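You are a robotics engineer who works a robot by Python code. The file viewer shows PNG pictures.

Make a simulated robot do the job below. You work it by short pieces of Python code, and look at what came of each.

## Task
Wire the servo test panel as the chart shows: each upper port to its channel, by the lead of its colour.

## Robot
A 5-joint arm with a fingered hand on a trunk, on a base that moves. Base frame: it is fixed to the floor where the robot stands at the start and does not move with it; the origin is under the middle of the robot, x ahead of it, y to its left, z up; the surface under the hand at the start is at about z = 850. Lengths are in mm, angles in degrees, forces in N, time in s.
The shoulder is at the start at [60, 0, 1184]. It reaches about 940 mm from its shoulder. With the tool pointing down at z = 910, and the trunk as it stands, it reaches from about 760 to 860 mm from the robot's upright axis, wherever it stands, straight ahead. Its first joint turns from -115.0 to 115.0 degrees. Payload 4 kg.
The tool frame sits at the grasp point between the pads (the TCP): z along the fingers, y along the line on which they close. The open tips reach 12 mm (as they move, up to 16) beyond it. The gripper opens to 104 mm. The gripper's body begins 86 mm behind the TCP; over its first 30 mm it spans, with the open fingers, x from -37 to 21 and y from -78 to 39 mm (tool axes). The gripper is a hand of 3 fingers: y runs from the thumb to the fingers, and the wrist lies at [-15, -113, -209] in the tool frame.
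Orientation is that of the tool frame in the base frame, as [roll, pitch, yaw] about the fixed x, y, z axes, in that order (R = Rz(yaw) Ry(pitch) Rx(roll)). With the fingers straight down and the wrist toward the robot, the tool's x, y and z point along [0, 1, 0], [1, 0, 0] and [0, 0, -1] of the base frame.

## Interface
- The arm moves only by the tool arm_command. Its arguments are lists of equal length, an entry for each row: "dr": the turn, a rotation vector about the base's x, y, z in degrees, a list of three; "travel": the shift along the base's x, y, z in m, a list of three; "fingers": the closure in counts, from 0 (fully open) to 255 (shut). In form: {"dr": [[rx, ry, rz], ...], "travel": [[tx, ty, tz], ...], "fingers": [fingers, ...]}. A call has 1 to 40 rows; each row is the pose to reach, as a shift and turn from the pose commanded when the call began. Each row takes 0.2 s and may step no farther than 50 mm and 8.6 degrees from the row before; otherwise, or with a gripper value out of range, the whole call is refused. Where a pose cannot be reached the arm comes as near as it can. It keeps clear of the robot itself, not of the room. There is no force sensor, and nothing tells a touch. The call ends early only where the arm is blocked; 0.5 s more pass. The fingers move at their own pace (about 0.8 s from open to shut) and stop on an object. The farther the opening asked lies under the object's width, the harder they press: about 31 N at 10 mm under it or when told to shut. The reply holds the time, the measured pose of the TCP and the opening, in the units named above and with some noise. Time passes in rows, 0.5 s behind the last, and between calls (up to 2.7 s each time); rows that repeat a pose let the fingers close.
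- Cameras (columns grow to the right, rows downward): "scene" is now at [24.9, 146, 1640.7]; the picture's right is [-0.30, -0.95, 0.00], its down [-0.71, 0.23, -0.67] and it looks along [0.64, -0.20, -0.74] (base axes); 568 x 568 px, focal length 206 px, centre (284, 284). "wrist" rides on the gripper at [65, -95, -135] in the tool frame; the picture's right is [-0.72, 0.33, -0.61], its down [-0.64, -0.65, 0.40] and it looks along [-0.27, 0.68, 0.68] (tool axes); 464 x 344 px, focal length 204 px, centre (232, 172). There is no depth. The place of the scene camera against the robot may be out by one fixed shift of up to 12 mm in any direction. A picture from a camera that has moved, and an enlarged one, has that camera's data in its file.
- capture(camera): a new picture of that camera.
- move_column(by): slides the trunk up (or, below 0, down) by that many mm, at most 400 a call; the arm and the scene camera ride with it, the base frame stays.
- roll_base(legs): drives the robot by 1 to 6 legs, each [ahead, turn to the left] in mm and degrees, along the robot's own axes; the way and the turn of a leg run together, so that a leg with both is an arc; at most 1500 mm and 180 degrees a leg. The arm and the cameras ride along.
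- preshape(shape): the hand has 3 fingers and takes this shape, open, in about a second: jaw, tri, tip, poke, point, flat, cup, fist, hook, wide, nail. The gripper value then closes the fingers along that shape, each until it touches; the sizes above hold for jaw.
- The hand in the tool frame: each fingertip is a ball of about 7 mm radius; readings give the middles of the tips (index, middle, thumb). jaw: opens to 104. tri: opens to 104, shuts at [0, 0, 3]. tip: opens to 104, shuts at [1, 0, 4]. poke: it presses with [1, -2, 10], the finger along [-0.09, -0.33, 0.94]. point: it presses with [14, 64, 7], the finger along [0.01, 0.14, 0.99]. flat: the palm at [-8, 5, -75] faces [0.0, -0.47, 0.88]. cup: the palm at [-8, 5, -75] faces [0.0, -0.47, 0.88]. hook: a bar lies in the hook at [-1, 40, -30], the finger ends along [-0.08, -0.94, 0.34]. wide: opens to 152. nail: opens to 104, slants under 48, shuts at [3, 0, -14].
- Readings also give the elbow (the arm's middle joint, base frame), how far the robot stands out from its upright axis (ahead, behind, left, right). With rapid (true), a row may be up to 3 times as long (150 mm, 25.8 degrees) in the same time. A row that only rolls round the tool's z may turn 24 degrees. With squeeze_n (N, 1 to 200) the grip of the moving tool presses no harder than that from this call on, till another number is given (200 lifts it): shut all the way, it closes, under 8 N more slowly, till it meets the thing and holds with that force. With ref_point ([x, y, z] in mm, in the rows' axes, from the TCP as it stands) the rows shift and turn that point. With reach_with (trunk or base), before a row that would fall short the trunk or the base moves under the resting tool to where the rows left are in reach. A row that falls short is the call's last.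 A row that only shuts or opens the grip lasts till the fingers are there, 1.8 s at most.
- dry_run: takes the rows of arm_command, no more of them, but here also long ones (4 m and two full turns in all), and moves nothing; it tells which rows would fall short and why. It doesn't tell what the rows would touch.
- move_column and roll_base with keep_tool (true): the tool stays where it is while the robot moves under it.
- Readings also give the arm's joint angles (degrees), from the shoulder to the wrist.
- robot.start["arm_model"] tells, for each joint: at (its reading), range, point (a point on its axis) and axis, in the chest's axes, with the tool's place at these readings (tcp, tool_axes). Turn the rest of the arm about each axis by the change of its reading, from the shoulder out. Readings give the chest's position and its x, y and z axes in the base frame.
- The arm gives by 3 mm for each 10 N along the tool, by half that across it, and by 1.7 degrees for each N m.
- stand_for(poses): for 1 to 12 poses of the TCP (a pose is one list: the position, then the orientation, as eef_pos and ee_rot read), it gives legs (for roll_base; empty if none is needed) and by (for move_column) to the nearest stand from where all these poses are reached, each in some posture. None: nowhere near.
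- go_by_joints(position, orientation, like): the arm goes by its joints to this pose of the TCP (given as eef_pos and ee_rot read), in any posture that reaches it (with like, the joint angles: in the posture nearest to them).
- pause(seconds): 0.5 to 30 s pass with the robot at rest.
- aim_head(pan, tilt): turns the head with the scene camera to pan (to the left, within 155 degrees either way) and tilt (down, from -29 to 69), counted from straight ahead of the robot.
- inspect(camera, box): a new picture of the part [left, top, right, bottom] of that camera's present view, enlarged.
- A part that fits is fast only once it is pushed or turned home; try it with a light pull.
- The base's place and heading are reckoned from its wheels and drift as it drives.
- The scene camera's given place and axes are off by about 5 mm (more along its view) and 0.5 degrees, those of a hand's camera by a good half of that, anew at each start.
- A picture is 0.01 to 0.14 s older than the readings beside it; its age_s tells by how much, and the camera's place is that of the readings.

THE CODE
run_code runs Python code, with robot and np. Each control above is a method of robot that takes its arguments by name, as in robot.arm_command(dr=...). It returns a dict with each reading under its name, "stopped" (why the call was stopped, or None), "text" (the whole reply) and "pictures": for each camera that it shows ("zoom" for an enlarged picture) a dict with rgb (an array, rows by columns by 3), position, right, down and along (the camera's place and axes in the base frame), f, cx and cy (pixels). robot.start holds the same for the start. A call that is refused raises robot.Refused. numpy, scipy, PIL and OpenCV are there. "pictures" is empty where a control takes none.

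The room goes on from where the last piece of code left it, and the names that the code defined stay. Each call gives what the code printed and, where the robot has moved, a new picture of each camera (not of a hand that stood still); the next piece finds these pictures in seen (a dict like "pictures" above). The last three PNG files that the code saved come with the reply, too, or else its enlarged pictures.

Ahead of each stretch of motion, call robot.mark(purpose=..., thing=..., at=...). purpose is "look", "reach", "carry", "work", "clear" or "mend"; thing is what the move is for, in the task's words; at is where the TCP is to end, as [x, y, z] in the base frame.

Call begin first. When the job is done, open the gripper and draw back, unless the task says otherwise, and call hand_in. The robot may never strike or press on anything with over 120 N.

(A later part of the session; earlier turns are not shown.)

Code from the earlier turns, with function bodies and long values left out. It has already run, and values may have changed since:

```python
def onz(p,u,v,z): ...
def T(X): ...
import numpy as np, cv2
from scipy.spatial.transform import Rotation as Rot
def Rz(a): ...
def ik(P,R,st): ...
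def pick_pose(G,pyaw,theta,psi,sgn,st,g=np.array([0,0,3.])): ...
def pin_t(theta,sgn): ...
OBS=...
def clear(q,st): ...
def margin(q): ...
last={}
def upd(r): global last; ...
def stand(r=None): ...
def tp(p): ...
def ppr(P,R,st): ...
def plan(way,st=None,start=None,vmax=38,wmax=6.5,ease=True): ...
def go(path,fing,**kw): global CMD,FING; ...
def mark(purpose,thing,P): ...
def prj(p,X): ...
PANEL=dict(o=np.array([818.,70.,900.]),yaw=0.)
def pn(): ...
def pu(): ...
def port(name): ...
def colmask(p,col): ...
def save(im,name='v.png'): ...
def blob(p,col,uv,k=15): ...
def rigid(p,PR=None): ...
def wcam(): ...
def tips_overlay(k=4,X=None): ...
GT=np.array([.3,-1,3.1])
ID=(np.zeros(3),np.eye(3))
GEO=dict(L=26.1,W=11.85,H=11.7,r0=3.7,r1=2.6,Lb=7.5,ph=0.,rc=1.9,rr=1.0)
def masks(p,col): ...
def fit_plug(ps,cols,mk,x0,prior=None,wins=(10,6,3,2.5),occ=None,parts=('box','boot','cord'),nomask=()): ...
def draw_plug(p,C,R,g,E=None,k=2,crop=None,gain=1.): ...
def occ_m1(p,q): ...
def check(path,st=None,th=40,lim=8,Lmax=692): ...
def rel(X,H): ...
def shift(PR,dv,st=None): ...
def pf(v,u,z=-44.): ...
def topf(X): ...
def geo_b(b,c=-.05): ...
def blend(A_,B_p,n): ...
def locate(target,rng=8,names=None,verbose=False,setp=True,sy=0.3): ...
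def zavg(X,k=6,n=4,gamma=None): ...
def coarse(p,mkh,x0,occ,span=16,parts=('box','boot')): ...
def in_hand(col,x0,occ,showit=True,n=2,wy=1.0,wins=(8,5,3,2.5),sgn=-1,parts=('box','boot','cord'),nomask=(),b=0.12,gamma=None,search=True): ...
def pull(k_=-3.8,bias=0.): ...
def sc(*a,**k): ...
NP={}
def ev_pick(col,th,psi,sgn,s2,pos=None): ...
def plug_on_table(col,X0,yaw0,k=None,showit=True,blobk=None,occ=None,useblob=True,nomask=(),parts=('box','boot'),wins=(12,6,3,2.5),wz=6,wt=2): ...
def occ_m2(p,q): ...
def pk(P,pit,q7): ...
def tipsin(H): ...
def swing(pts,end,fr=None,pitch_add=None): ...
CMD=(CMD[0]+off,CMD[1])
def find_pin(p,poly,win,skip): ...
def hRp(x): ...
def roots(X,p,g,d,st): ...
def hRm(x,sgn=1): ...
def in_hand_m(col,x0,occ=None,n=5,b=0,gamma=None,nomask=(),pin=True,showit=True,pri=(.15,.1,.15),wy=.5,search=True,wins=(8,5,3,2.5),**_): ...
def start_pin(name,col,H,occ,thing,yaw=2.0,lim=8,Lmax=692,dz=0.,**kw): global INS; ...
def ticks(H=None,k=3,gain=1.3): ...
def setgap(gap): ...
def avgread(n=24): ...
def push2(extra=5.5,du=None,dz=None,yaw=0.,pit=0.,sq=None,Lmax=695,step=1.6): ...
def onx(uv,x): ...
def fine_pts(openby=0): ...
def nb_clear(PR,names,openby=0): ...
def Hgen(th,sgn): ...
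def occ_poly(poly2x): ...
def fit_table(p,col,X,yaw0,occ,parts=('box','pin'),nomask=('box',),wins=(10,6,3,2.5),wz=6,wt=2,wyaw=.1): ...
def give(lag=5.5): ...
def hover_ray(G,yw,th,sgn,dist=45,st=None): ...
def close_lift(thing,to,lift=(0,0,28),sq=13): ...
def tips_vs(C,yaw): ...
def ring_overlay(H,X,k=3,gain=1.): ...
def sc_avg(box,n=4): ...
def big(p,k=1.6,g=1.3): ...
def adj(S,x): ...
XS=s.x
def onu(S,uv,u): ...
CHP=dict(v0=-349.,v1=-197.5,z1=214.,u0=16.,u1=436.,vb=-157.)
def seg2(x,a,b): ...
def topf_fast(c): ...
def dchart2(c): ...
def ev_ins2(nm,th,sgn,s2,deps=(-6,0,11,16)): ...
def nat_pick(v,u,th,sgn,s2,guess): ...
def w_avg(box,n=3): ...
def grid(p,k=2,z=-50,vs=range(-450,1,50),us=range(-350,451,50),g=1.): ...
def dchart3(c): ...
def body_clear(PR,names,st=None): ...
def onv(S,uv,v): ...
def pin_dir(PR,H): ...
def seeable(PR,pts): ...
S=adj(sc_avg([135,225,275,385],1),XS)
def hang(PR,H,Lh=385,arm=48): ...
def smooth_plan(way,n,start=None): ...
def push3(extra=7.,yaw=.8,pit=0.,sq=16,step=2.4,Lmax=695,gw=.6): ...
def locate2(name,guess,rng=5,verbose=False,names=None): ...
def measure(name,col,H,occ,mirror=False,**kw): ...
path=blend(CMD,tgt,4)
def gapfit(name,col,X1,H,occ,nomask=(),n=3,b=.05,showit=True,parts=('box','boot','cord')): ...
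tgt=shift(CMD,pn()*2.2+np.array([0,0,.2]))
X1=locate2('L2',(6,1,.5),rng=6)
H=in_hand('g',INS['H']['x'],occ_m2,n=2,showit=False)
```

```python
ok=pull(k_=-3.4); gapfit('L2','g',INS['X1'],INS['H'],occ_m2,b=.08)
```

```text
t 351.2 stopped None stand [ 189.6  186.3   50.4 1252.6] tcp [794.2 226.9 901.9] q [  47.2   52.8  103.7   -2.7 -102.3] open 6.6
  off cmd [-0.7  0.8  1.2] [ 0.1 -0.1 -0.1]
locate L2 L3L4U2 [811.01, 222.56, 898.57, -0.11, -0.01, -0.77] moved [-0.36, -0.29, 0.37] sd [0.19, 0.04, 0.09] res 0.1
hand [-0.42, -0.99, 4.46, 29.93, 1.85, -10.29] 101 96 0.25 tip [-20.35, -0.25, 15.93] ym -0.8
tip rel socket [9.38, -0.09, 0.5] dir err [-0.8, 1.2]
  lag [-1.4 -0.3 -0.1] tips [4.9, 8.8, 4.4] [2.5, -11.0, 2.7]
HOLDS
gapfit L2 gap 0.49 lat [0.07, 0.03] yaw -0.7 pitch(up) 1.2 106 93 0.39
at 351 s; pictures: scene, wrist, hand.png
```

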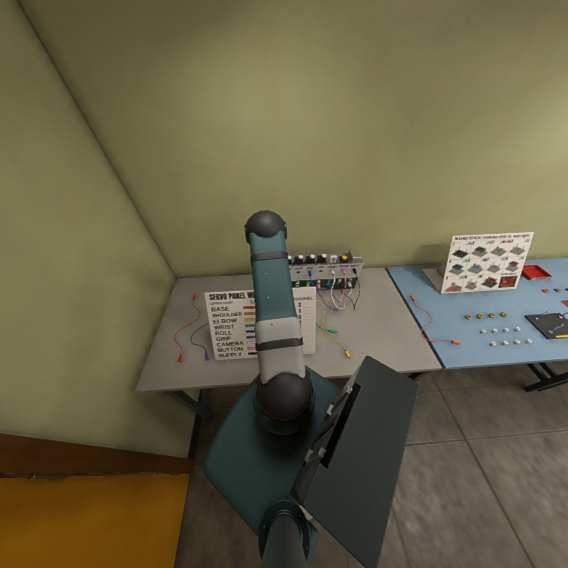

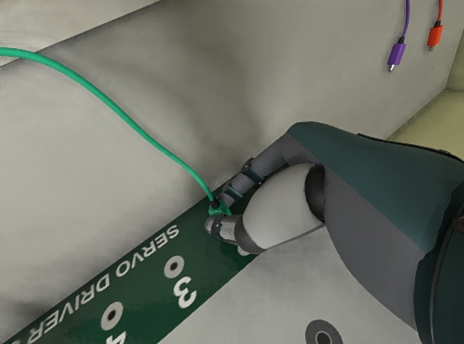

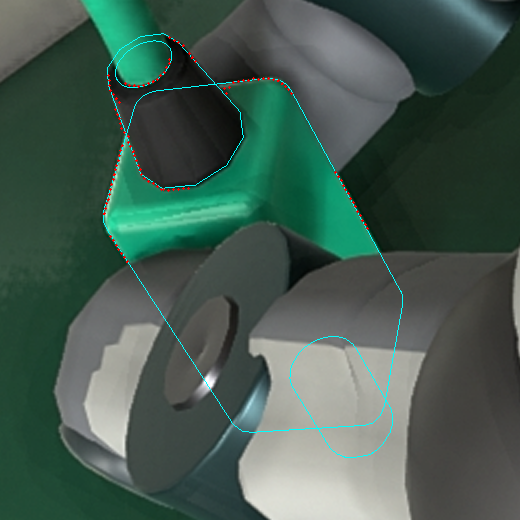

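```python
PANEL['o']=PANEL['o']+[0,0,0]; zt=PANEL['o'][2]-50
def scene_fit(c,X0,yaw0,XS_=None,half=22):
    F=tp(seen['scene']); uv=prj(F,X0); p=adj(sc_avg([*(uv-half),*(uv+half)],3),XS if XS_ is None else XS_); zt=PANEL['o'][2]-50
    mk=lambda x,i:(np.array([x[0],x[1],zt+6.3]),Rz(x[2]),GEO)
    X1=onz(p,*blob(p,c,prj(p,X0),15),zt+6); best=None
    for dy in (0,-20,20):
        x,inf=fit_plug([p],c,mk,[X1[0],X1[1],yaw0+dy],parts=('box',),wins=(12,6,3,2.5))
        if best is None or inf['inl']>best[1]['inl']: best=(x,inf)
    x,inf=best; print(c,topf(mk(x,0)[0]),round(x[2]-PANEL['yaw'],1),inf['n'],inf['inl'])
    return topf(mk(x,0)[0])[:2],x[2]-PANEL['yaw'],draw_plug(p,*mk(x,0),inf['E'][0],k=1)
rr=scene_fit('r',pf(*NP['r'][0]),182); vv=scene_fit('v',pf(-315,480),192); gg=scene_fit('g',pf(-248,-102),205)
off=NP['r'][0]-rr[0]; print('offset by red',off)
NP['v']=(vv[0]+off,vv[1]+NP['r'][1]-rr[1]); NP['gt']=(gg[0],gg[1]); print(NP['v'],NP['gt'])
save(np.concatenate([vv[2],gg[2]],1),'a.png')
for th in (28,32,36,40,44): print(th,ev_pick('v',th,0,-1,stand()),'|',ev_pick('v',th,-5,-1,stand()))
```

```text
r [-330.5  586.1  -43.7] 182.0 95 95
v [-329.9  474.1  -43.7] 200.1 54 53
g [-250.1  -82.8  -43.7] 255.5 81 81
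offset by red [-5.7 -0.4]
(array([-335.6,  473.7]), np.float64(200.4368275182434)) (array([-250.1,  -82.8]), np.float64(255.4903263699186))
28 v mis -29.5 L 572 mar  33 chart (-12, 'knuckle') | v mis -31.6 L 589 mar  30 chart (-9, 'knuckle')
32 v mis -26.8 L 582 mar  37 chart (-6, 'knuckle') | v mis -28.8 L 598 mar  31 chart (-6, 'knuckle')
36 v mis -24.4 L 593 mar  34 chart (-8, 'knuckle') | v mis -26.4 L 607 mar  28 chart (-3, 'knuckle')
40 v mis -22.2 L 604 mar  30 chart (-7, 'knuckle') | v mis -24.1 L 617 mar  24 chart (-3, 'knuckle')
44 v mis -20.3 L 615 mar  26 chart (-3, 'knuckle') | v mis -22.1 L 628 mar  20 chart (-1, 'knuckle')
at 351 s; pictures: a.png
```

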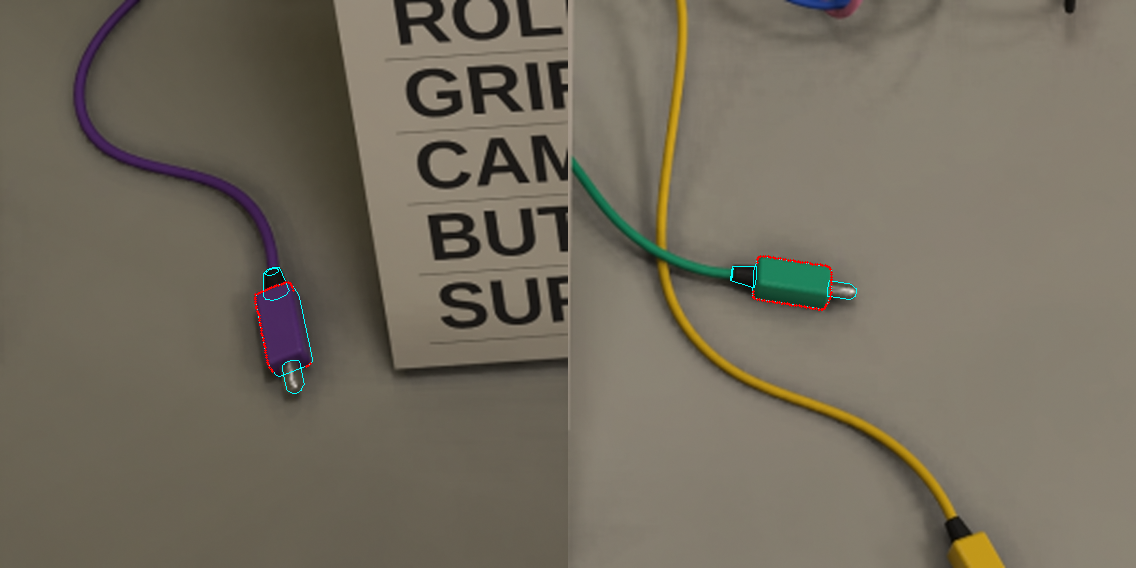

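```python
def clear_open(PR,openby=6,st=None):
    st=st or stand(); q=ik(*PR,st)[0]; c=clear(q,st); P,R=PR
    d=min((round(float(OBS['chart'](P+R@p_)-r_),1),'fine') for p_,r_ in fine_pts(openby))
    return {'chart':min(c['chart'],d),'table':c['table'],'wall':c['wall']}
(v,u),yw=NP['v']; yw+=PANEL['yaw']
for th in (44,48,52):
    for psi in (0,-4):
        G=pf(v,u,-44)+Rz(yw)@np.array([-4,0,2.3])+pu()*3
        P,R,m=pick_pose(G,yw,th,psi,-1,stand(),GT); q,o,L=ik(P,R,stand())
        print(th,psi,'mis %.1f L %.0f mar %.0f'%(m,L,margin(q)),clear_open((P,R)),[clear_open(pick_pose(G+pu()*du+[0,0,dz],yw,th,psi,-1,stand(),GT)[:2])['chart'] for du,dz in ((0,8),(3,15),(12,25),(25,40))])
for th in (20,24,28,32): print(th,ev_pick('gt',th,0,-1,stand()))
```

```text
44 0 mis -20.3 L 620 mar 25 {'chart': (3, 'knuckle'), 'table': (8, 'finger'), 'wall': (105, 'fore')} [(0, 'knuckle'), (2, 'knuckle'), (11, 'knuckle'), (23.7, 'fine')]
44 -4 mis -21.8 L 631 mar 20 {'chart': (4, 'knuckle'), 'table': (10, 'finger'), 'wall': (97, 'fore')} [(2, 'knuckle'), (5, 'knuckle'), (14, 'knuckle'), (25.1, 'fine')]
48 0 mis -18.6 L 632 mar 20 {'chart': (7, 'mid'), 'table': (8, 'finger'), 'wall': (101, 'fore')} [(5, 'mid'), (5, 'knuckle'), (13, 'knuckle'), (26, 'knuckle')]
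48 -4 mis -20.0 L 642 mar 16 {'chart': (8, 'mid'), 'table': (9, 'finger'), 'wall': (94, 'fore')} [(6, 'knuckle'), (7, 'knuckle'), (16, 'knuckle'), (28.1, 'fine')]
52 0 mis -17.2 L 644 mar 16 {'chart': (10, 'mid'), 'table': (7, 'finger'), 'wall': (96, 'fore')} [(7, 'mid'), (8, 'mid'), (16, 'knuckle'), (28, 'knuckle')]
52 -4 mis -18.5 L 652 mar 12 {'chart': (10, 'mid'), 'table': (8, 'finger'), 'wall': (90, 'fore')} [(8, 'mid'), (10, 'mid'), (18, 'knuckle'), (31, 'knuckle')]
20 gt mis   3.1 L 348 mar  14 chart (19, 'cam')
24 gt mis   7.5 L 344 mar  14 chart (17, 'flange')
28 gt mis  11.6 L 341 mar  13 chart (15, 'flange')
32 gt mis  15.2 L 338 mar  13 chart (12, 'flange')
at 351 s; pictures: none, as the robot has not moved
```

```python
G=pf(v,u,-44); hov=pick_pose(G+pu()*26+[0,0,42],yw,50,0,-1,stand(),GT)[:2]
a=shift(CMD,pn()*1.2); b=shift(a,-a[1][:,2]*20)
way=swing([pf(-50,205,85),pf(-75,300,205),pf(-160,470,262),pf(-280,535,150)],hov,fr=[.0,.14,.5,.86])+[hov]
path=[a,a]+plan([b]+way,start=a,vmax=40,wmax=8); check(path)
mark("clear","green plug",path[4][0]); go(path[:5],194)
locate('L2'); save(sc('L2','g',roll=None),'seat.png')
mark("reach","purple lead's near plug",hov[0]); go(path[5:],198)
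Cv,yv=plug_on_table('v',G,yw)
```

```text
rows 34 joint margin 9.6 Lmax 644 end q [  1.7  78.1  60.4 100.6 116.8] {'chart': (-11, 'cam'), 'panel': (15, 'finger'), 'table': (39, 'finger')}
Traceback (most recent call last):
  File "code193", line 4, in <module>
    path=[a,a]+plan([b]+way,start=a,vmax=40,wmax=8); check(path)
                                                     ~~~~~^^^^^^
  File "code31", line 14, in check
    assert mm>1 and Lm<Lmax and min(v[0] for v in worst.values())>=lim, 'path check failed'
           ^^^^^^^^^^^^^^^^^^^^^^^^^^^^^^^^^^^^^^^^^^^^^^^^^^^^^^^^^^^
AssertionError: path check failed
at 351 s; pictures: none, as the robot has not moved
```

```python
way=swing([pf(-42,200,85),pf(-52,270,190),pf(-140,460,270),pf(-280,540,150)],hov,fr=[.0,.06,.46,.86],pitch_add=[0,2,0,0])+[hov]
path=[a,a]+plan([b]+way,start=a,vmax=40,wmax=8)
print([clear(ik(*PR,stand())[0],stand())['chart'][0] for PR in path]); check(path,lim=12)
mark("clear","green plug",path[4][0]); go(path[:5],194)
locate('L2'); save(sc('L2','g',roll=None),'seat.png')
mark("reach","purple lead's near plug",hov[0]); go(path[5:],198)
G=pf(v,u,-44); Cv,yv=plug_on_table('v',G,yw)
```

```text
[19, 19, 20, 15, -5, 17, 52, 88, 101, 108, 114, 110, 107, 103, 99, 94, 91, 87, 84, 79, 75, 71, 70, 71, 65, 63, 63, 61, 61, 59, 52, 43, 33, 27, 24]
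rows 35 joint margin 8.8 Lmax 650 end q [  1.7  78.1  60.4 100.6 116.8] {'chart': (-5, 'cam'), 'panel': (15, 'finger'), 'table': (39, 'finger')}
Traceback (most recent call last):
  File "code194", line 3, in <module>
    print([clear(ik(*PR,stand())[0],stand())['chart'][0] for PR in path]); check(path,lim=12)
                                                                           ~~~~~^^^^^^^^^^^^^
  File "code31", line 14, in check
    assert mm>1 and Lm<Lmax and min(v[0] for v in worst.values())>=lim, 'path check failed'
           ^^^^^^^^^^^^^^^^^^^^^^^^^^^^^^^^^^^^^^^^^^^^^^^^^^^^^^^^^^^
AssertionError: path check failed
at 351 s; pictures: none, as the robot has not moved
```

```python
print(ppr(*a,stand()),topf(a[0]),topf(b[0]))
b=shift(a,-a[1][:,2]*18+pn()*4); kb=ppr(*b,stand()); b=pk(b[0],kb[3]+2,kb[4])
way=swing([pf(-40,200,85),pf(-52,270,190),pf(-140,460,270),pf(-280,540,150)],hov,fr=[.0,.06,.46,.86],pitch_add=[11,12,0,0])+[hov]
path=[a,a]+plan([b]+way,start=a,vmax=40,wmax=8)
print([(clear(ik(*PR,stand())[0],stand())['chart'][0],clear(ik(*PR,stand())[0],stand())['panel'][0]) for PR in path[:10]]); check(path,lim=12)
mark("clear","green plug",path[4][0]); go(path[:5],194)
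locate('L2'); save(sc('L2','g',roll=None),'seat.png')
mark("reach","purple lead's near plug",hov[0]); go(path[5:],198)
G=pf(v,u,-44); Cv,yv=plug_on_table('v',G,yw)
```

```text
[ 796.1  226.1  900.7  154.  -102.4] [-16.3 168.1   2. ] [-26.5 179.1  15.2]
[(19, 15), (19, 15), (31, 21), (24, 30), (31, 36), (58, 39), (89, 49), (103, 67), (107, 98), (113, 129)]
rows 34 joint margin 8.8 Lmax 648 end q [  1.7  78.1  60.4 100.6 116.8] {'chart': (19, 'fore'), 'panel': (15, 'finger'), 'table': (39, 'finger')}
t 352.7 stopped None stand [ 189.3  186.2   50.4 1252.6] tcp [768.5 261.7 987.9] q [  43.4   40.9  103.4   21.  -102. ] open 24.9
  off cmd [-3.9  1.9  0.8] [ 0.   0.1 -0.2]
locate L2 L1L3L4U2U3 [815.51, 221.5, 899.41, -0.08, -0.15, -0.69] moved [3.15, -1.34, 0.71] sd [0.13, 0.07, 0.14] res 0.5
seat L2 g gap 0.51 [-0.1, 0.0, 0.4, -0.9, -50.1] 197 196
t 359.0 stopped None stand [ 189.1  186.5   50.4 1252.6] tcp [481.6 560.9 900.1] q [  1.5  77.6  61.3 100.  116.8] open 23.6
  off cmd [-1.9 -0.2  1.2] [ 0.1 -0.1  0.3]
Traceback (most recent call last):
  File "code195", line 9, in <module>
    G=pf(v,u,-44); Cv,yv=plug_on_table('v',G,yw)
                         ~~~~~~~~~~~~~^^^^^^^^^^
  File "code77", line 6, in plug_on_table
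    X=onz(p,*blob(p,col,prj(p,X0),blobk or int(p['f']/d*8)|1),zt+6); p=zX(X,k)
             ~~~~^^^^^^^^^^^^^^^^^^^^^^^^^^^^^^^^^^^^^^^^^^^^
ValueError: attempt to get argmin of an empty sequence
at 359 s; pictures: scene, wrist, seat.png
```

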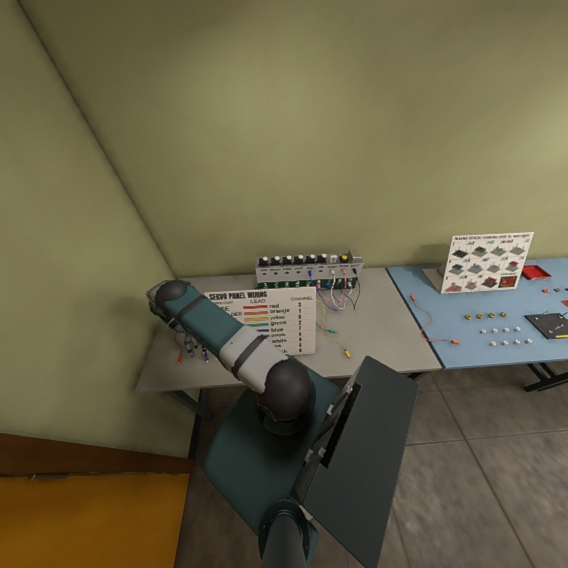

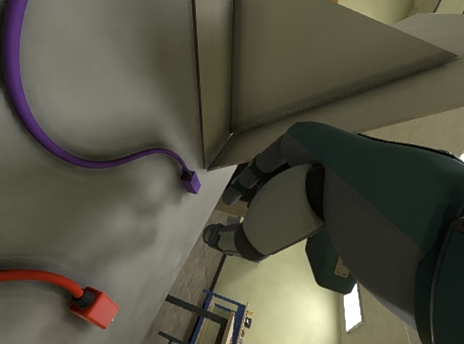

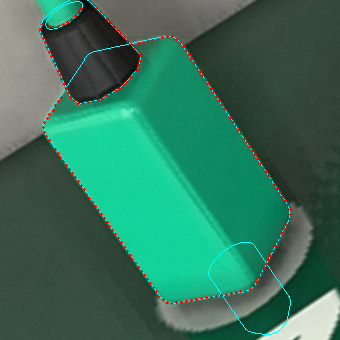

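```python
p=zavg(G,5,5); c=prj(p,G).astype(int); print(cv2.cvtColor(p['rgb'],cv2.COLOR_RGB2HSV)[c[1],c[0]], c)
_cm=colmask
def colmask(p,col):
    if col=='v':
        a=p['rgb'].astype(float); return (((a[...,2]-a[...,1])>np.maximum(8,.22*a[...,2]))&(a[...,0]>a[...,1])).astype(float)
    return _cm(p,col)
print(masks.__globals__ is globals())
X=onz(p,*blob(p,'v',prj(p,G),21),PANEL['o'][2]-44); print(topf(X))
p=zavg(X,6,5)
Cv,yv=fit_table(p,'v',X,yw,None,parts=('box','boot'),nomask=('boot',),wins=(14,8,4,2.5),wz=3,wyaw=.05)
im=draw_plug(p,Cv,Rz(yv),GEO,None,k=2,gain=2.)
for Q in ([pf(-349,436,-49),pf(-300,436,-49)],[pf(-349,436,-49),pf(-349+29,436,1)]):
    cv2.polylines(im,[np.round(prj(p,np.array(Q))*2).astype(np.int32)],False,(255,0,0),1)
save(im,'a.png')
```

```text
[137  95  86] [231 172]
True
[-338.1  476.2  -44. ]
plug v [484.79, 538.45, 197.63, 0.41, -0.31, -0.05] [{'box': 145, 'boot': 65}] 177 0.31 panel frame [-334.5  478.   -43.6]
at 359 s; pictures: plug.png, a.png
```

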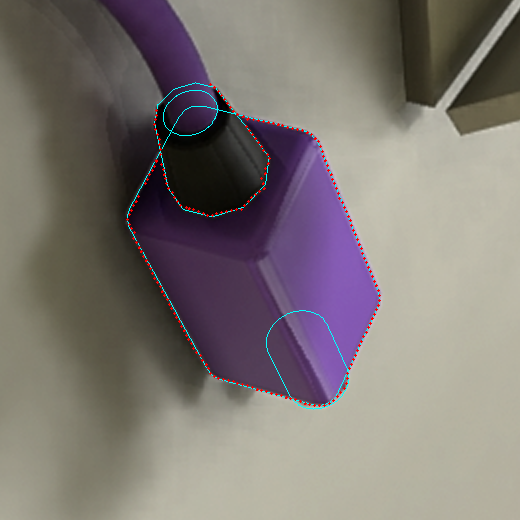

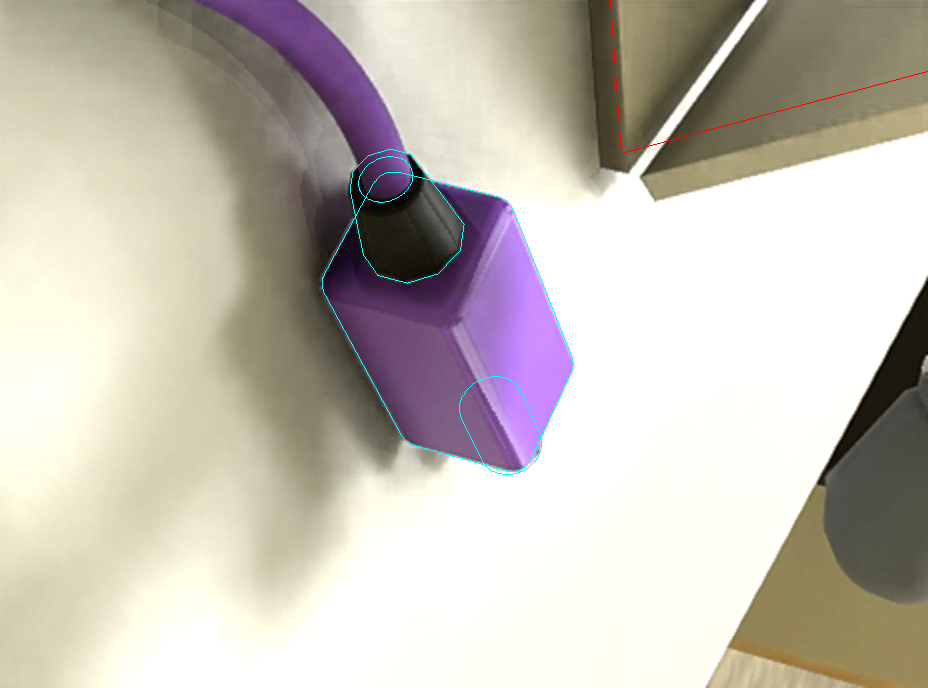

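```python
CHP['u1']=440.
Gg=Cv+Rz(yv)@np.array([-4,0,2.4])+pu()*3
pp=lambda du,dz:pick_pose(Gg+pu()*du+[0,0,dz],yv,50,0,-1,stand(),GT)
print('mis',pp(0,0)[2]); path=plan([pp(10,24)[:2],pp(2,14)[:2],pp(0,0)[:2]],vmax=10)
print([clear_open(PR)['chart'] for PR in path]); check(path,lim=4)
mark("reach","purple lead's near plug",path[-1][0]); go(path,198)
R2=Rz(yv); print([(R2.T@(CMD[0]+CMD[1]@np.array(t)-Cv)).round(1) for t in (last['fingertips'][0],last['fingertips'][2])])
save(np.clip(tips_overlay(3.5)*1.5,0,255),'tips.png')
```

```text
mis -16.097620400984912
[(19, 'knuckle'), (15, 'knuckle'), (12, 'knuckle'), (7, 'knuckle'), (7, 'mid'), (8, 'mid'), (9, 'mid')]
rows 7 joint margin 14.5 Lmax 641 end q [  4.4  82.5  58.8  97.8 116.8] {'chart': (7, 'knuckle'), 'table': (8, 'finger')}
t 360.8 stopped None stand [ 188.5  186.4   50.4 1252.7] tcp [489.5 541.2 860.4] q [  4.2  82.   59.7  97.3 116.7] open 23.6
  off cmd [-1.4 -0.5 -0.1] [0.1 0.  0.1]
[array([ 1. , 16.6,  1.7]), array([-10.2, -21.8,   2.9])]
at 361 s; pictures: scene, wrist, tips.png
```

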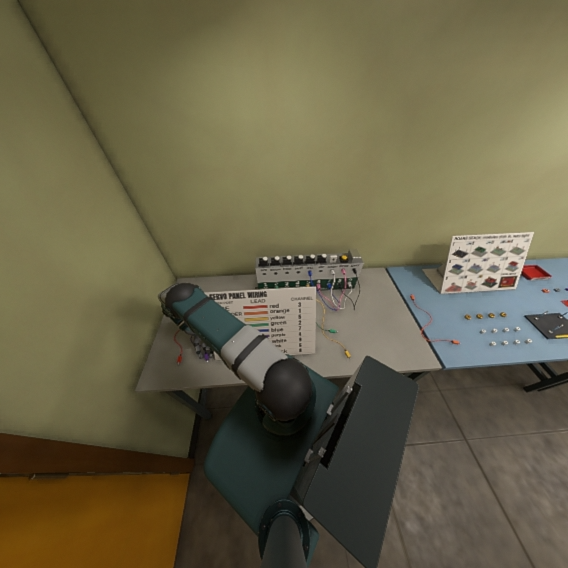

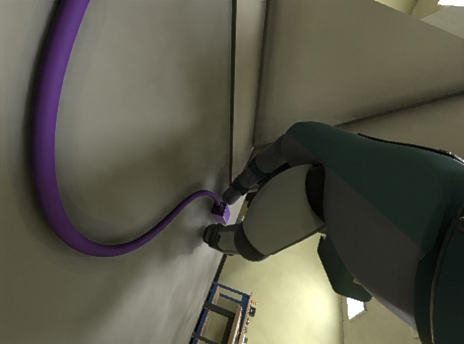

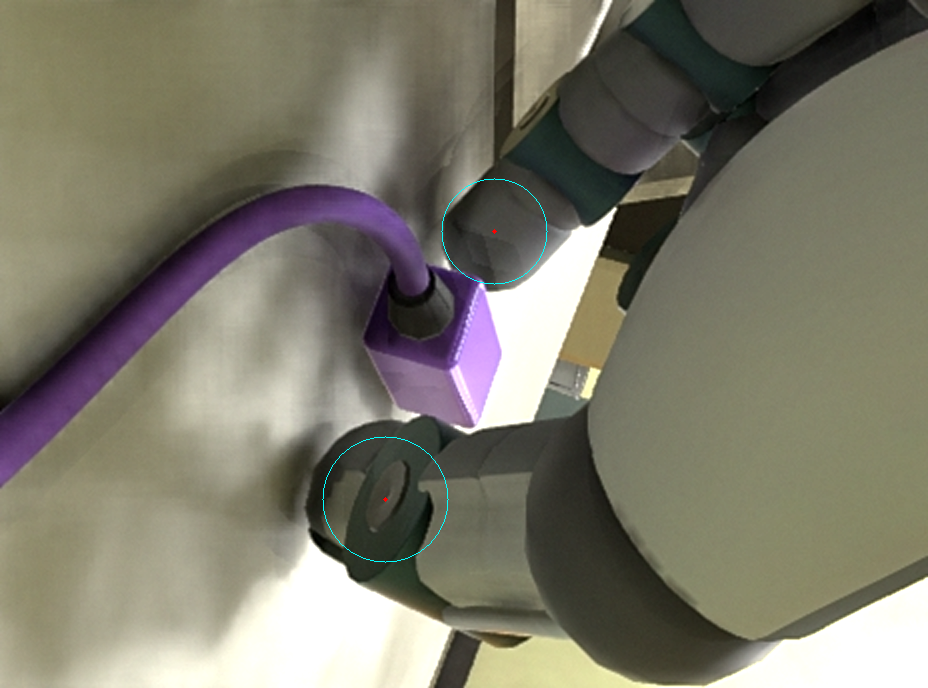

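```python
Cin=CMD[1].T@(Cv-CMD[0]); print(Cin)
close_lift("purple lead to channel 4",port('L4')-pn()*45,lift=tuple(pu()*22+np.array([0,0,26.])),sq=13)
Hv=in_hand('v',np.r_[Cin[0],-.7,Cin[2],50,-4,0],occ_m1,n=4,nomask=('boot',)); tipsin(Hv)
```

```text
[-0.4  3.1  7.7]
t 362.1 stopped None stand [ 188.5  186.4   50.4 1252.7] tcp [489.4 541.1 860.4] q [  4.2  82.   59.7  97.3 116.8] open 10.0
  off cmd [-1.4 -0.6 -0.1] [0.1 0.  0.1]
[0.8, 8.3, 3.2] [0.3, -11.1, 1.4]
t 363.9 stopped None stand [ 188.7  186.4   50.4 1252.7] tcp [490.3 563.6 886.6] q [  2.2  80.7  56.7 101.6 117.3] open 8.3
  off cmd [-0.8 -0.1  0.1] [-0.2 -0.3 -0.1]
[0.6, 8.4, 4.7] [0.3, -11.1, 1.4]
hand [-0.64, -1.53, 7.56, 49.55, 2.14, -2.31] 129 111 0.27 tip [-15.55, -0.67, 25.05] ym -1.0
tips in plug frame [array([-2.6, 10. ,  1.3]), array([-5.7, -9.5,  2.9])]
at 365 s; pictures: scene, wrist, hand.png
```

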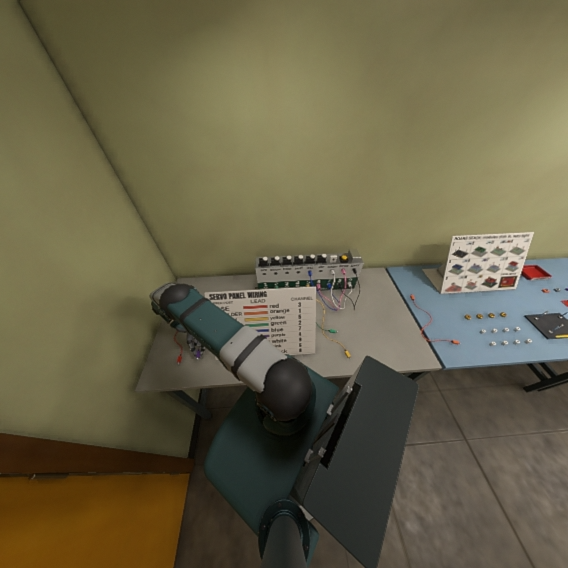

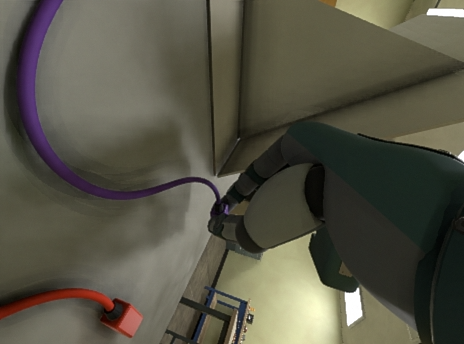

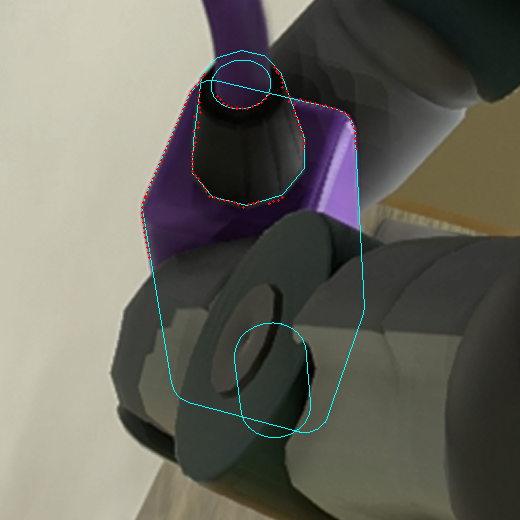

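```python
k0=ppr(*CMD,stand()); print(k0)
way=[pk(pf(-330,535,60),225,85),pk(pf(-300,545,150),200,20),pk(pf(-255,540,215),175,-60),pk(pf(-200,530,255),148,-132)]
path=plan(way,vmax=34,wmax=8.0); check(path,lim=15)
mark("carry","purple lead to channel 4",way[-1][0]); go(path,255)
Hv=in_hand('v',Hv['x'],occ_m1,n=2,nomask=('boot',))
```

```text
[491.1 563.7 886.5 239.1 116.8]
rows 35 joint margin 14.5 Lmax 644 end q [   4.3   13.9  121.3   12.7 -132. ] {'chart': (27, 'knuckle')}
t 372.3 stopped None stand [ 188.6  186.3   50.4 1252.7] tcp [ 617.6  588.6 1154.3] q [   4.2   13.4  121.8   12.6 -131.7] open 9.7
  off cmd [-2.3 -0.3 -0.1] [ 0.2 -0.  -0.1]
hand [-0.88, -2.31, 6.83, 49.0, -6.63, -4.62] 132 129 0.11 tip [-15.87, -4.97, 24.07] ym -0.9
at 373 s; pictures: scene, wrist, hand.png
```

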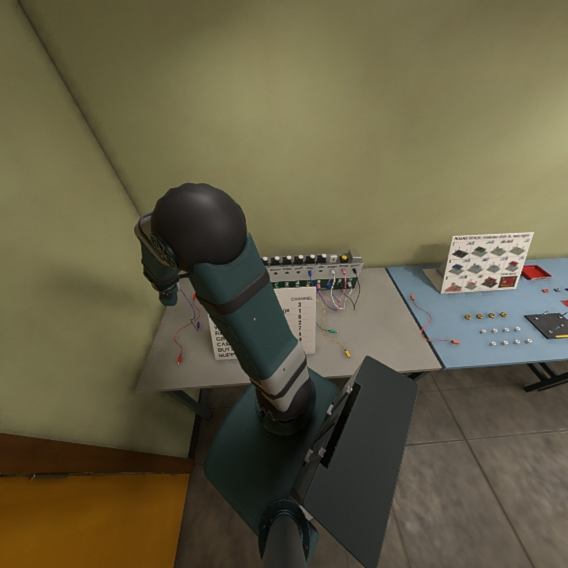

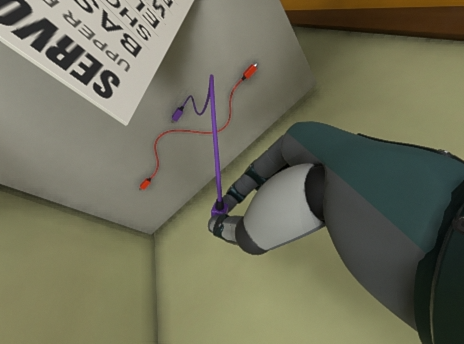

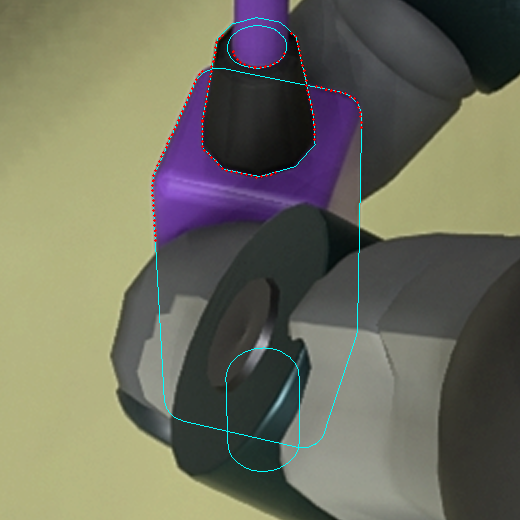

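```python
way=[pk(pf(-140,530,340),146,-122),pk(pf(-95,480,435),143,-112),pk(pf(-75,350,455),142,-108),pk(pf(-72,150,458),142,-108),pk(pf(-80,-10,455),142,-112),pk(pf(-140,-120,430),142,-125),pk(pf(-185,-170,352),142,-138)]
print([pin_dir(w_,Hv) for w_ in way]); print([topf(hang(w_,Hv)).round(0).tolist() for w_ in way])
path=smooth_plan(way,34); check(path,lim=20); print(max(np.linalg.norm(a[0]-b[0]) for a,b in zip(path,path[1:])))
mark("carry","purple lead to channel 4, its tail to the table right of the chart",way[-1][0]); go(path,255)
best=None
Hv=in_hand('v',np.r_[Hv['x'][:3],38,Hv['x'][4:]],occ_m2,n=1,nomask=('boot',),wins=(14,8,5,3))
c=prj(wcam(),pf(-220,-140,-50)); l=max(0,c[0]-90); t=max(0,c[1]-67); WC=w_avg([l,t,l+180,t+134],1); save(grid(WC,2.3),'a.png')
```

```text
[(35, 2, np.float64(0.61)), (20, 4, np.float64(0.7)), (4, 4, np.float64(0.73)), (343, 4, np.float64(0.73)), (329, 5, np.float64(0.7)), (326, 6, np.float64(0.59)), (330, 6, np.float64(0.47))]
[[-200.0, 486.0, -25.0], [-162.0, 454.0, 68.0], [-146.0, 344.0, 88.0], [-141.0, 170.0, 91.0], [-141.0, 26.0, 88.0], [-198.0, -83.0, 61.0], [-245.0, -136.0, -16.0]]
rows 34 joint margin 15.1 Lmax 517 end q [  87.3    2.4  120.9   18.7 -138. ] {}
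35.964928954653566
t 380.6 stopped None stand [ 188.7  186.2   50.4 1252.7] tcp [ 625.6 -111.5 1250.6] q [  87.5    2.   121.2   18.8 -137.7] open 6.2
  off cmd [-0.9 -0.2 -0.8] [ 0.2 -0.1 -0.4]
hand [0.28, -3.17, 3.71, 28.4, 10.84, 4.92] 90 55 0.64 tip [-19.59, 1.15, 14.45] ym -1.0
at 384 s; pictures: scene, wrist, hand.png, a.png
```

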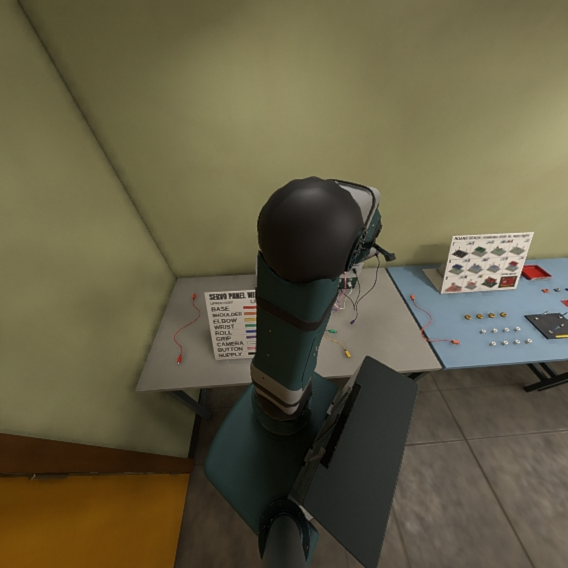

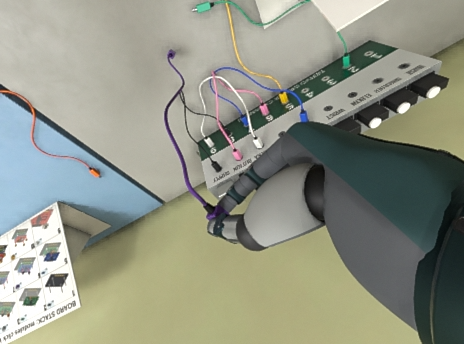

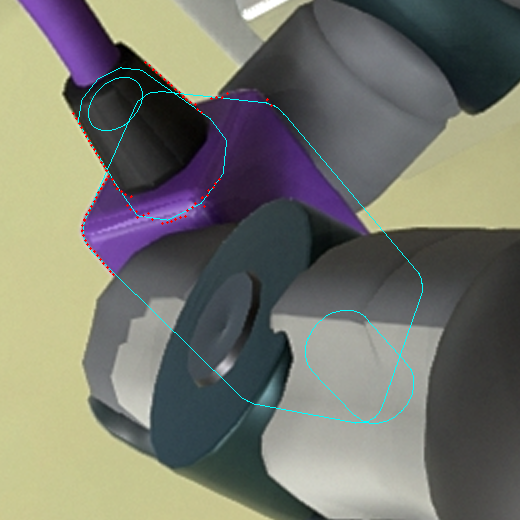

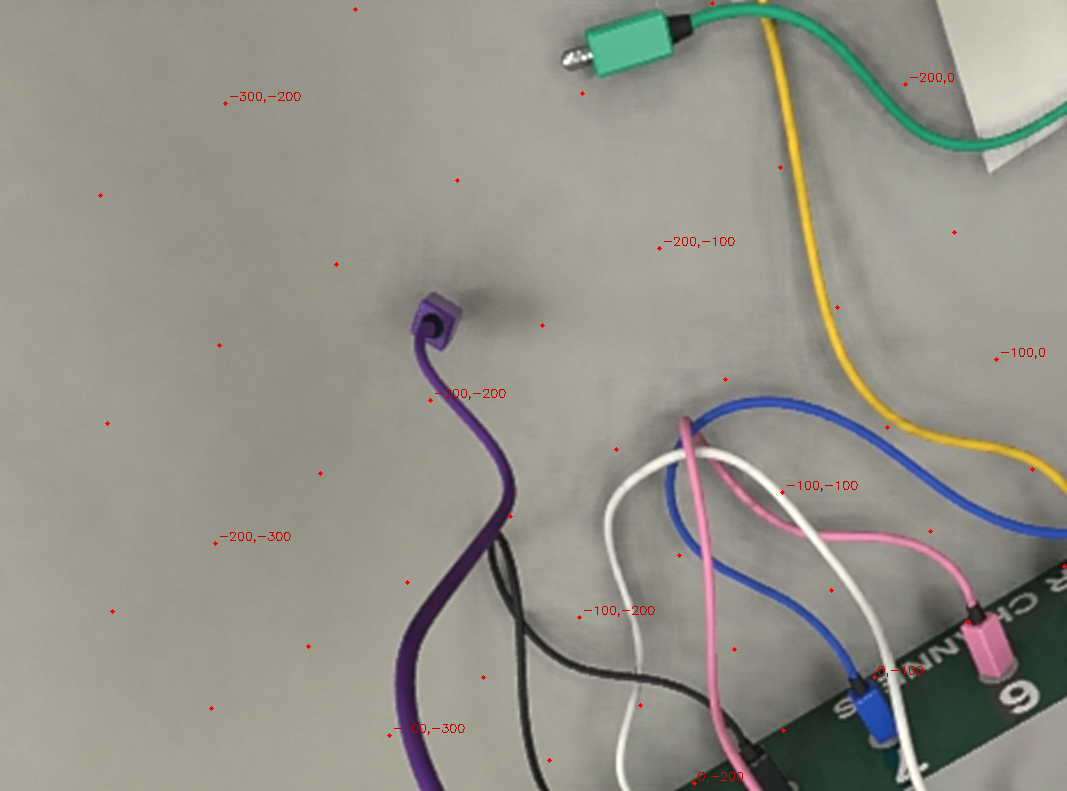

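```python
def hRg(x,sgn=-1):
    p=pin_t(x[0],sgn); y=np.array([0,1.,0]); return np.array([p,y,np.cross(p,y)]).T@Rz(x[1])@Rot.from_euler('x',x[2],degrees=True).as_matrix()
def in_hand_ms(col,ths,grip=(-4.2,0,2.1),skews=(-4,),rolls=(-4,-16),nomask=(),occ=None,b=.1,n=1,showit=True):
    occ=occ or occ_m2; mid=(np.array(last['fingertips'][0])+np.array(last['fingertips'][2]))/2; g=geo_b(b,-.05)
    p=rigid(zavg(CMD[0]+CMD[1]@(mid+[0,0,3]),6,n),ID); mkh=lambda x,i:(x[:3],hRg(x[3:6]),g); best=None
    for th in ths:
        for sk in skews:
            for ro in rolls:
                x0=np.r_[mid-hRg([th,sk,ro])@np.array(grip),th,sk,ro]
                try: x,inf=fit_plug([p],col,mkh,coarse(p,mkh,x0,occ),prior=lambda x:[(x[1]-mid[1]-.3)*.7],occ=occ,wins=(8,5,3),nomask=nomask)
                except Exception: continue
                if best is None or inf['inl']>best[1]['inl']: best=(x,inf)
    x,inf=best; C_,R_,_=mkh(x,0); print('hand(ms)',x.round(1).tolist(),inf['n'],inf['inl'],inf['med'])
    if showit: save(draw_plug(p,C_,R_,g,inf['E'][0],k=2,crop=260,gain=1.3),'hand.png')
    return dict(x=x,C=C_,R=R_,tip=C_+R_[:,0]*23,d=R_[:,0],pic=p,inl=inf['inl'],n=inf['n'])
Hv=in_hand_ms('v',(2,10,18,26),nomask=('boot',)); tipsin(Hv); print(pin_dir(CMD,Hv))
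for pit,q7 in ((104,-165),(95,-168),(88,-168)):
    w_=pk(CMD[0]+[0,0,45],pit,q7); print(pit,q7,pin_dir(w_,Hv),ik(*w_,stand())[0])
if Hv['x'][3]<24 and Hv['inl']>90:
    w_=pk(CMD[0]+[0,0,45],95,-168); path=smooth_plan([w_],10); check(path,lim=20)
    mark("mend","purple plug's slant in the pinch",w_[0]); go(path,255)
    Hv=in_hand_ms('v',(Hv['x'][3],Hv['x'][3]+6),rolls=(Hv['x'][5],),nomask=('boot',)); print(pin_dir(CMD,Hv))
```

```text
hand(ms) [-2.7, -2.2, 6.2, 9.8, -2.8, -4.2] 129 122 0.1
tips in plug frame [array([-5.2, 10.2,  2.6]), array([-3.7, -9.3,  2.1])]
(7, 23, np.float64(0.36))
104 -165 (39, 21, np.float64(-0.39)) [  88.4    2.7  141.5  -40.2 -164.9]
95 -168 (43, 19, np.float64(-0.53)) [  88.6    9.1  143.   -57.1 -168. ]
88 -168 (46, 20, np.float64(-0.62)) [  88.6   14.9  142.8  -69.7 -168. ]
rows 10 joint margin 4.0 Lmax 402 end q [  88.5    9.1  143.   -57.1 -167.9] {}
t 387.0 stopped None stand [ 188.6  186.2   50.4 1252.7] tcp [ 624.9 -112.9 1296.9] q [  89.     8.8  143.2  -56.9 -167.9] open 5.0
  off cmd [-1.6 -1.7  0.5] [0.1 0.1 0. ]
hand(ms) [-3.3, -1.6, 7.7, 13.9, -1.2, -5.2] 114 109 0.1
(39, 20, np.float64(-0.52))
at 387 s; pictures: scene, wrist, hand.png
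```

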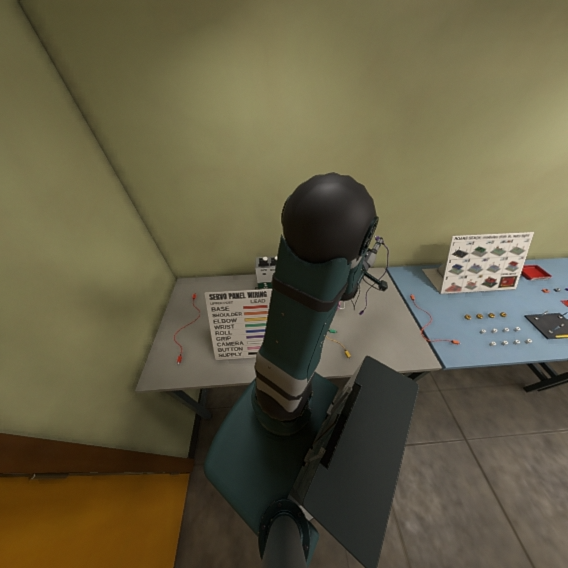

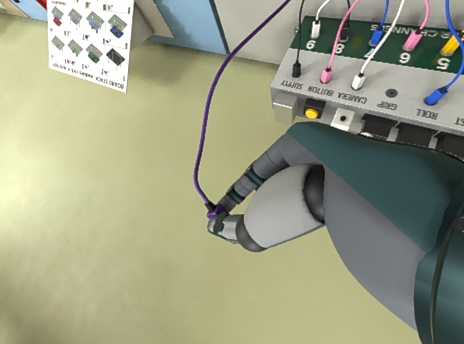

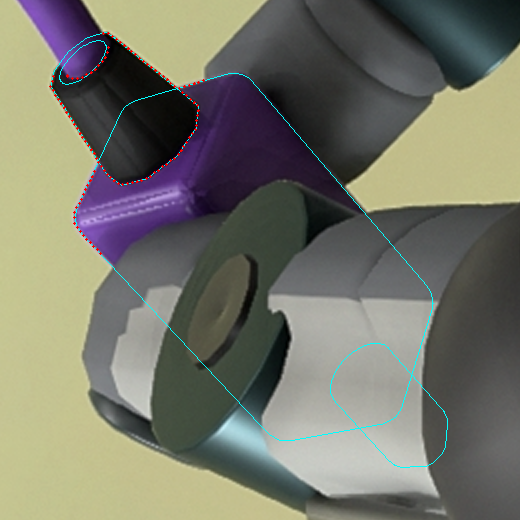

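```python
for i in range(5):
    th=Hv['x'][3]
    if th>=29.5: break
    upd(robot.pause(seconds=float(np.clip((31-th)/4.5,.6,3.5))))
    Hv=in_hand_ms('v',(th+3,th+9),rolls=(Hv['x'][5],),nomask=('boot',))
assert 27<Hv['x'][3]<38
way=[pk(pf(-197,-150,365),115,-163),pk(pf(-199,-143,333),124,-160),pk(pf(-165,-118,300),132,-154),pk(pf(-115,-75,262),139,-148),pk(pf(-80,-15,228),145,-140)]
path=plan(way,vmax=20,wmax=6); check(path,lim=20)
mark("carry","purple lead to channel 4, its tail to the table right of the chart",way[-1][0]); go(path,255)
Hv=in_hand_ms('v',(Hv['x'][3],),rolls=(Hv['x'][5],),nomask=('boot',))
S=adj(sc_avg([305,275,375,365],1),XS); save(big(S,1.5),'s.png')
```

```text
hand(ms) [-2.7, -1.7, 7.7, 21.6, -3.5, -4.0] 106 96 0.16
hand(ms) [-2.7, -1.8, 7.7, 21.5, -3.5, -3.8] 106 96 0.16
hand(ms) [-1.9, -2.3, 7.5, 22.2, -7.5, -0.7] 119 110 0.18
hand(ms) [-2.3, -2.2, 7.4, 23.5, -4.8, -2.2] 103 93 0.15
hand(ms) [-2.4, -1.9, 7.7, 24.5, -4.7, -2.4] 104 96 0.17
Traceback (most recent call last):
  File "code202", line 6, in <module>
    assert 27<Hv['x'][3]<38
           ^^^^^^^^^^^^^^^^
AssertionError
at 402 s; pictures: scene, wrist, hand.png
```

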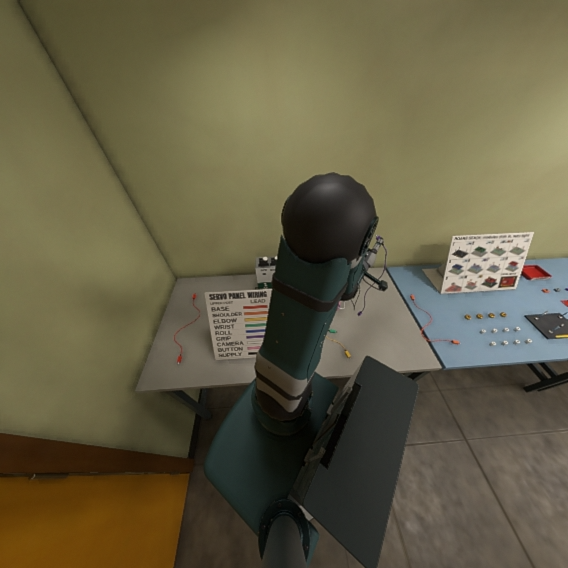

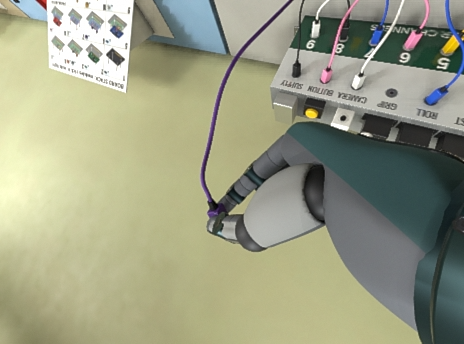

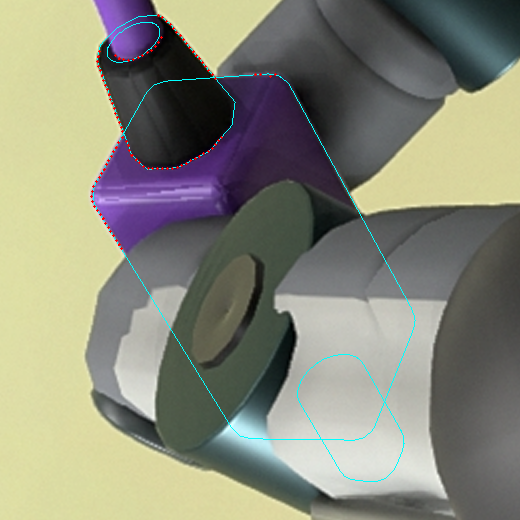

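```python
way=[pk(pf(-196,-148,365),106,-165),pk(pf(-200,-138,335),114,-163),pk(pf(-167,-114,302),124,-160),pk(pf(-117,-73,262),136,-151),pk(pf(-80,-15,228),145,-140)]
path=plan(way,vmax=21,wmax=6); check(path,lim=20)
mark("carry","purple lead to channel 4, its tail to the table right of the chart",way[-1][0]); go(path,255)
Hv=in_hand_ms('v',(Hv['x'][3],),rolls=(Hv['x'][5],),nomask=('boot',))
S=adj(sc_avg([305,275,375,365],1),XS); save(big(S,1.5),'s.png')
```

```text
rows 16 joint margin 0.6 Lmax 395 end q [  67.4   18.   123.4    3.6 -140. ] {'chart': (35, 'palm')}
Traceback (most recent call last):
  File "code203", line 2, in <module>
    path=plan(way,vmax=21,wmax=6); check(path,lim=20)
                                   ~~~~~^^^^^^^^^^^^^
  File "code31", line 14, in check
    assert mm>1 and Lm<Lmax and min(v[0] for v in worst.values())>=lim, 'path check failed'
           ^^^^^^^^^^^^^^^^^^^^^^^^^^^^^^^^^^^^^^^^^^^^^^^^^^^^^^^^^^^
AssertionError: path check failed
at 402 s; pictures: none, as the robot has not moved
```

```python
way=[pk(pf(-192,-156,370),110,-166),pk(pf(-198,-142,337),120,-164),pk(pf(-167,-114,302),127,-160),pk(pf(-117,-73,262),137,-151),pk(pf(-80,-15,228),145,-140)]
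path=plan(way,vmax=21,wmax=6); check(path,lim=20)
mark("carry","purple lead to channel 4, its tail to the table right of the chart",way[-1][0]); go(path,255)
Hv=in_hand_ms('v',(Hv['x'][3],),rolls=(Hv['x'][5],),nomask=('boot',))
S=adj(sc_avg([305,275,375,365],1),XS); save(big(S,1.5),'s.png')
```

```text
rows 17 joint margin 3.6 Lmax 395 end q [  67.4   18.   123.4    3.6 -140. ] {'chart': (36, 'palm')}
t 406.0 stopped None stand [ 188.8  186.2   50.4 1252.7] tcp [ 732.3   40.2 1127.6] q [  67.6   17.6  123.8    3.4 -139.9] open 5.2
  off cmd [-1.  -2.2  0.2] [ 0.  -0.2 -0.4]
hand(ms) [-2.1, -2.3, 6.9, 24.2, -1.4, -4.5] 103 99 0.16
at 406 s; pictures: scene, wrist, hand.png, s.png
```

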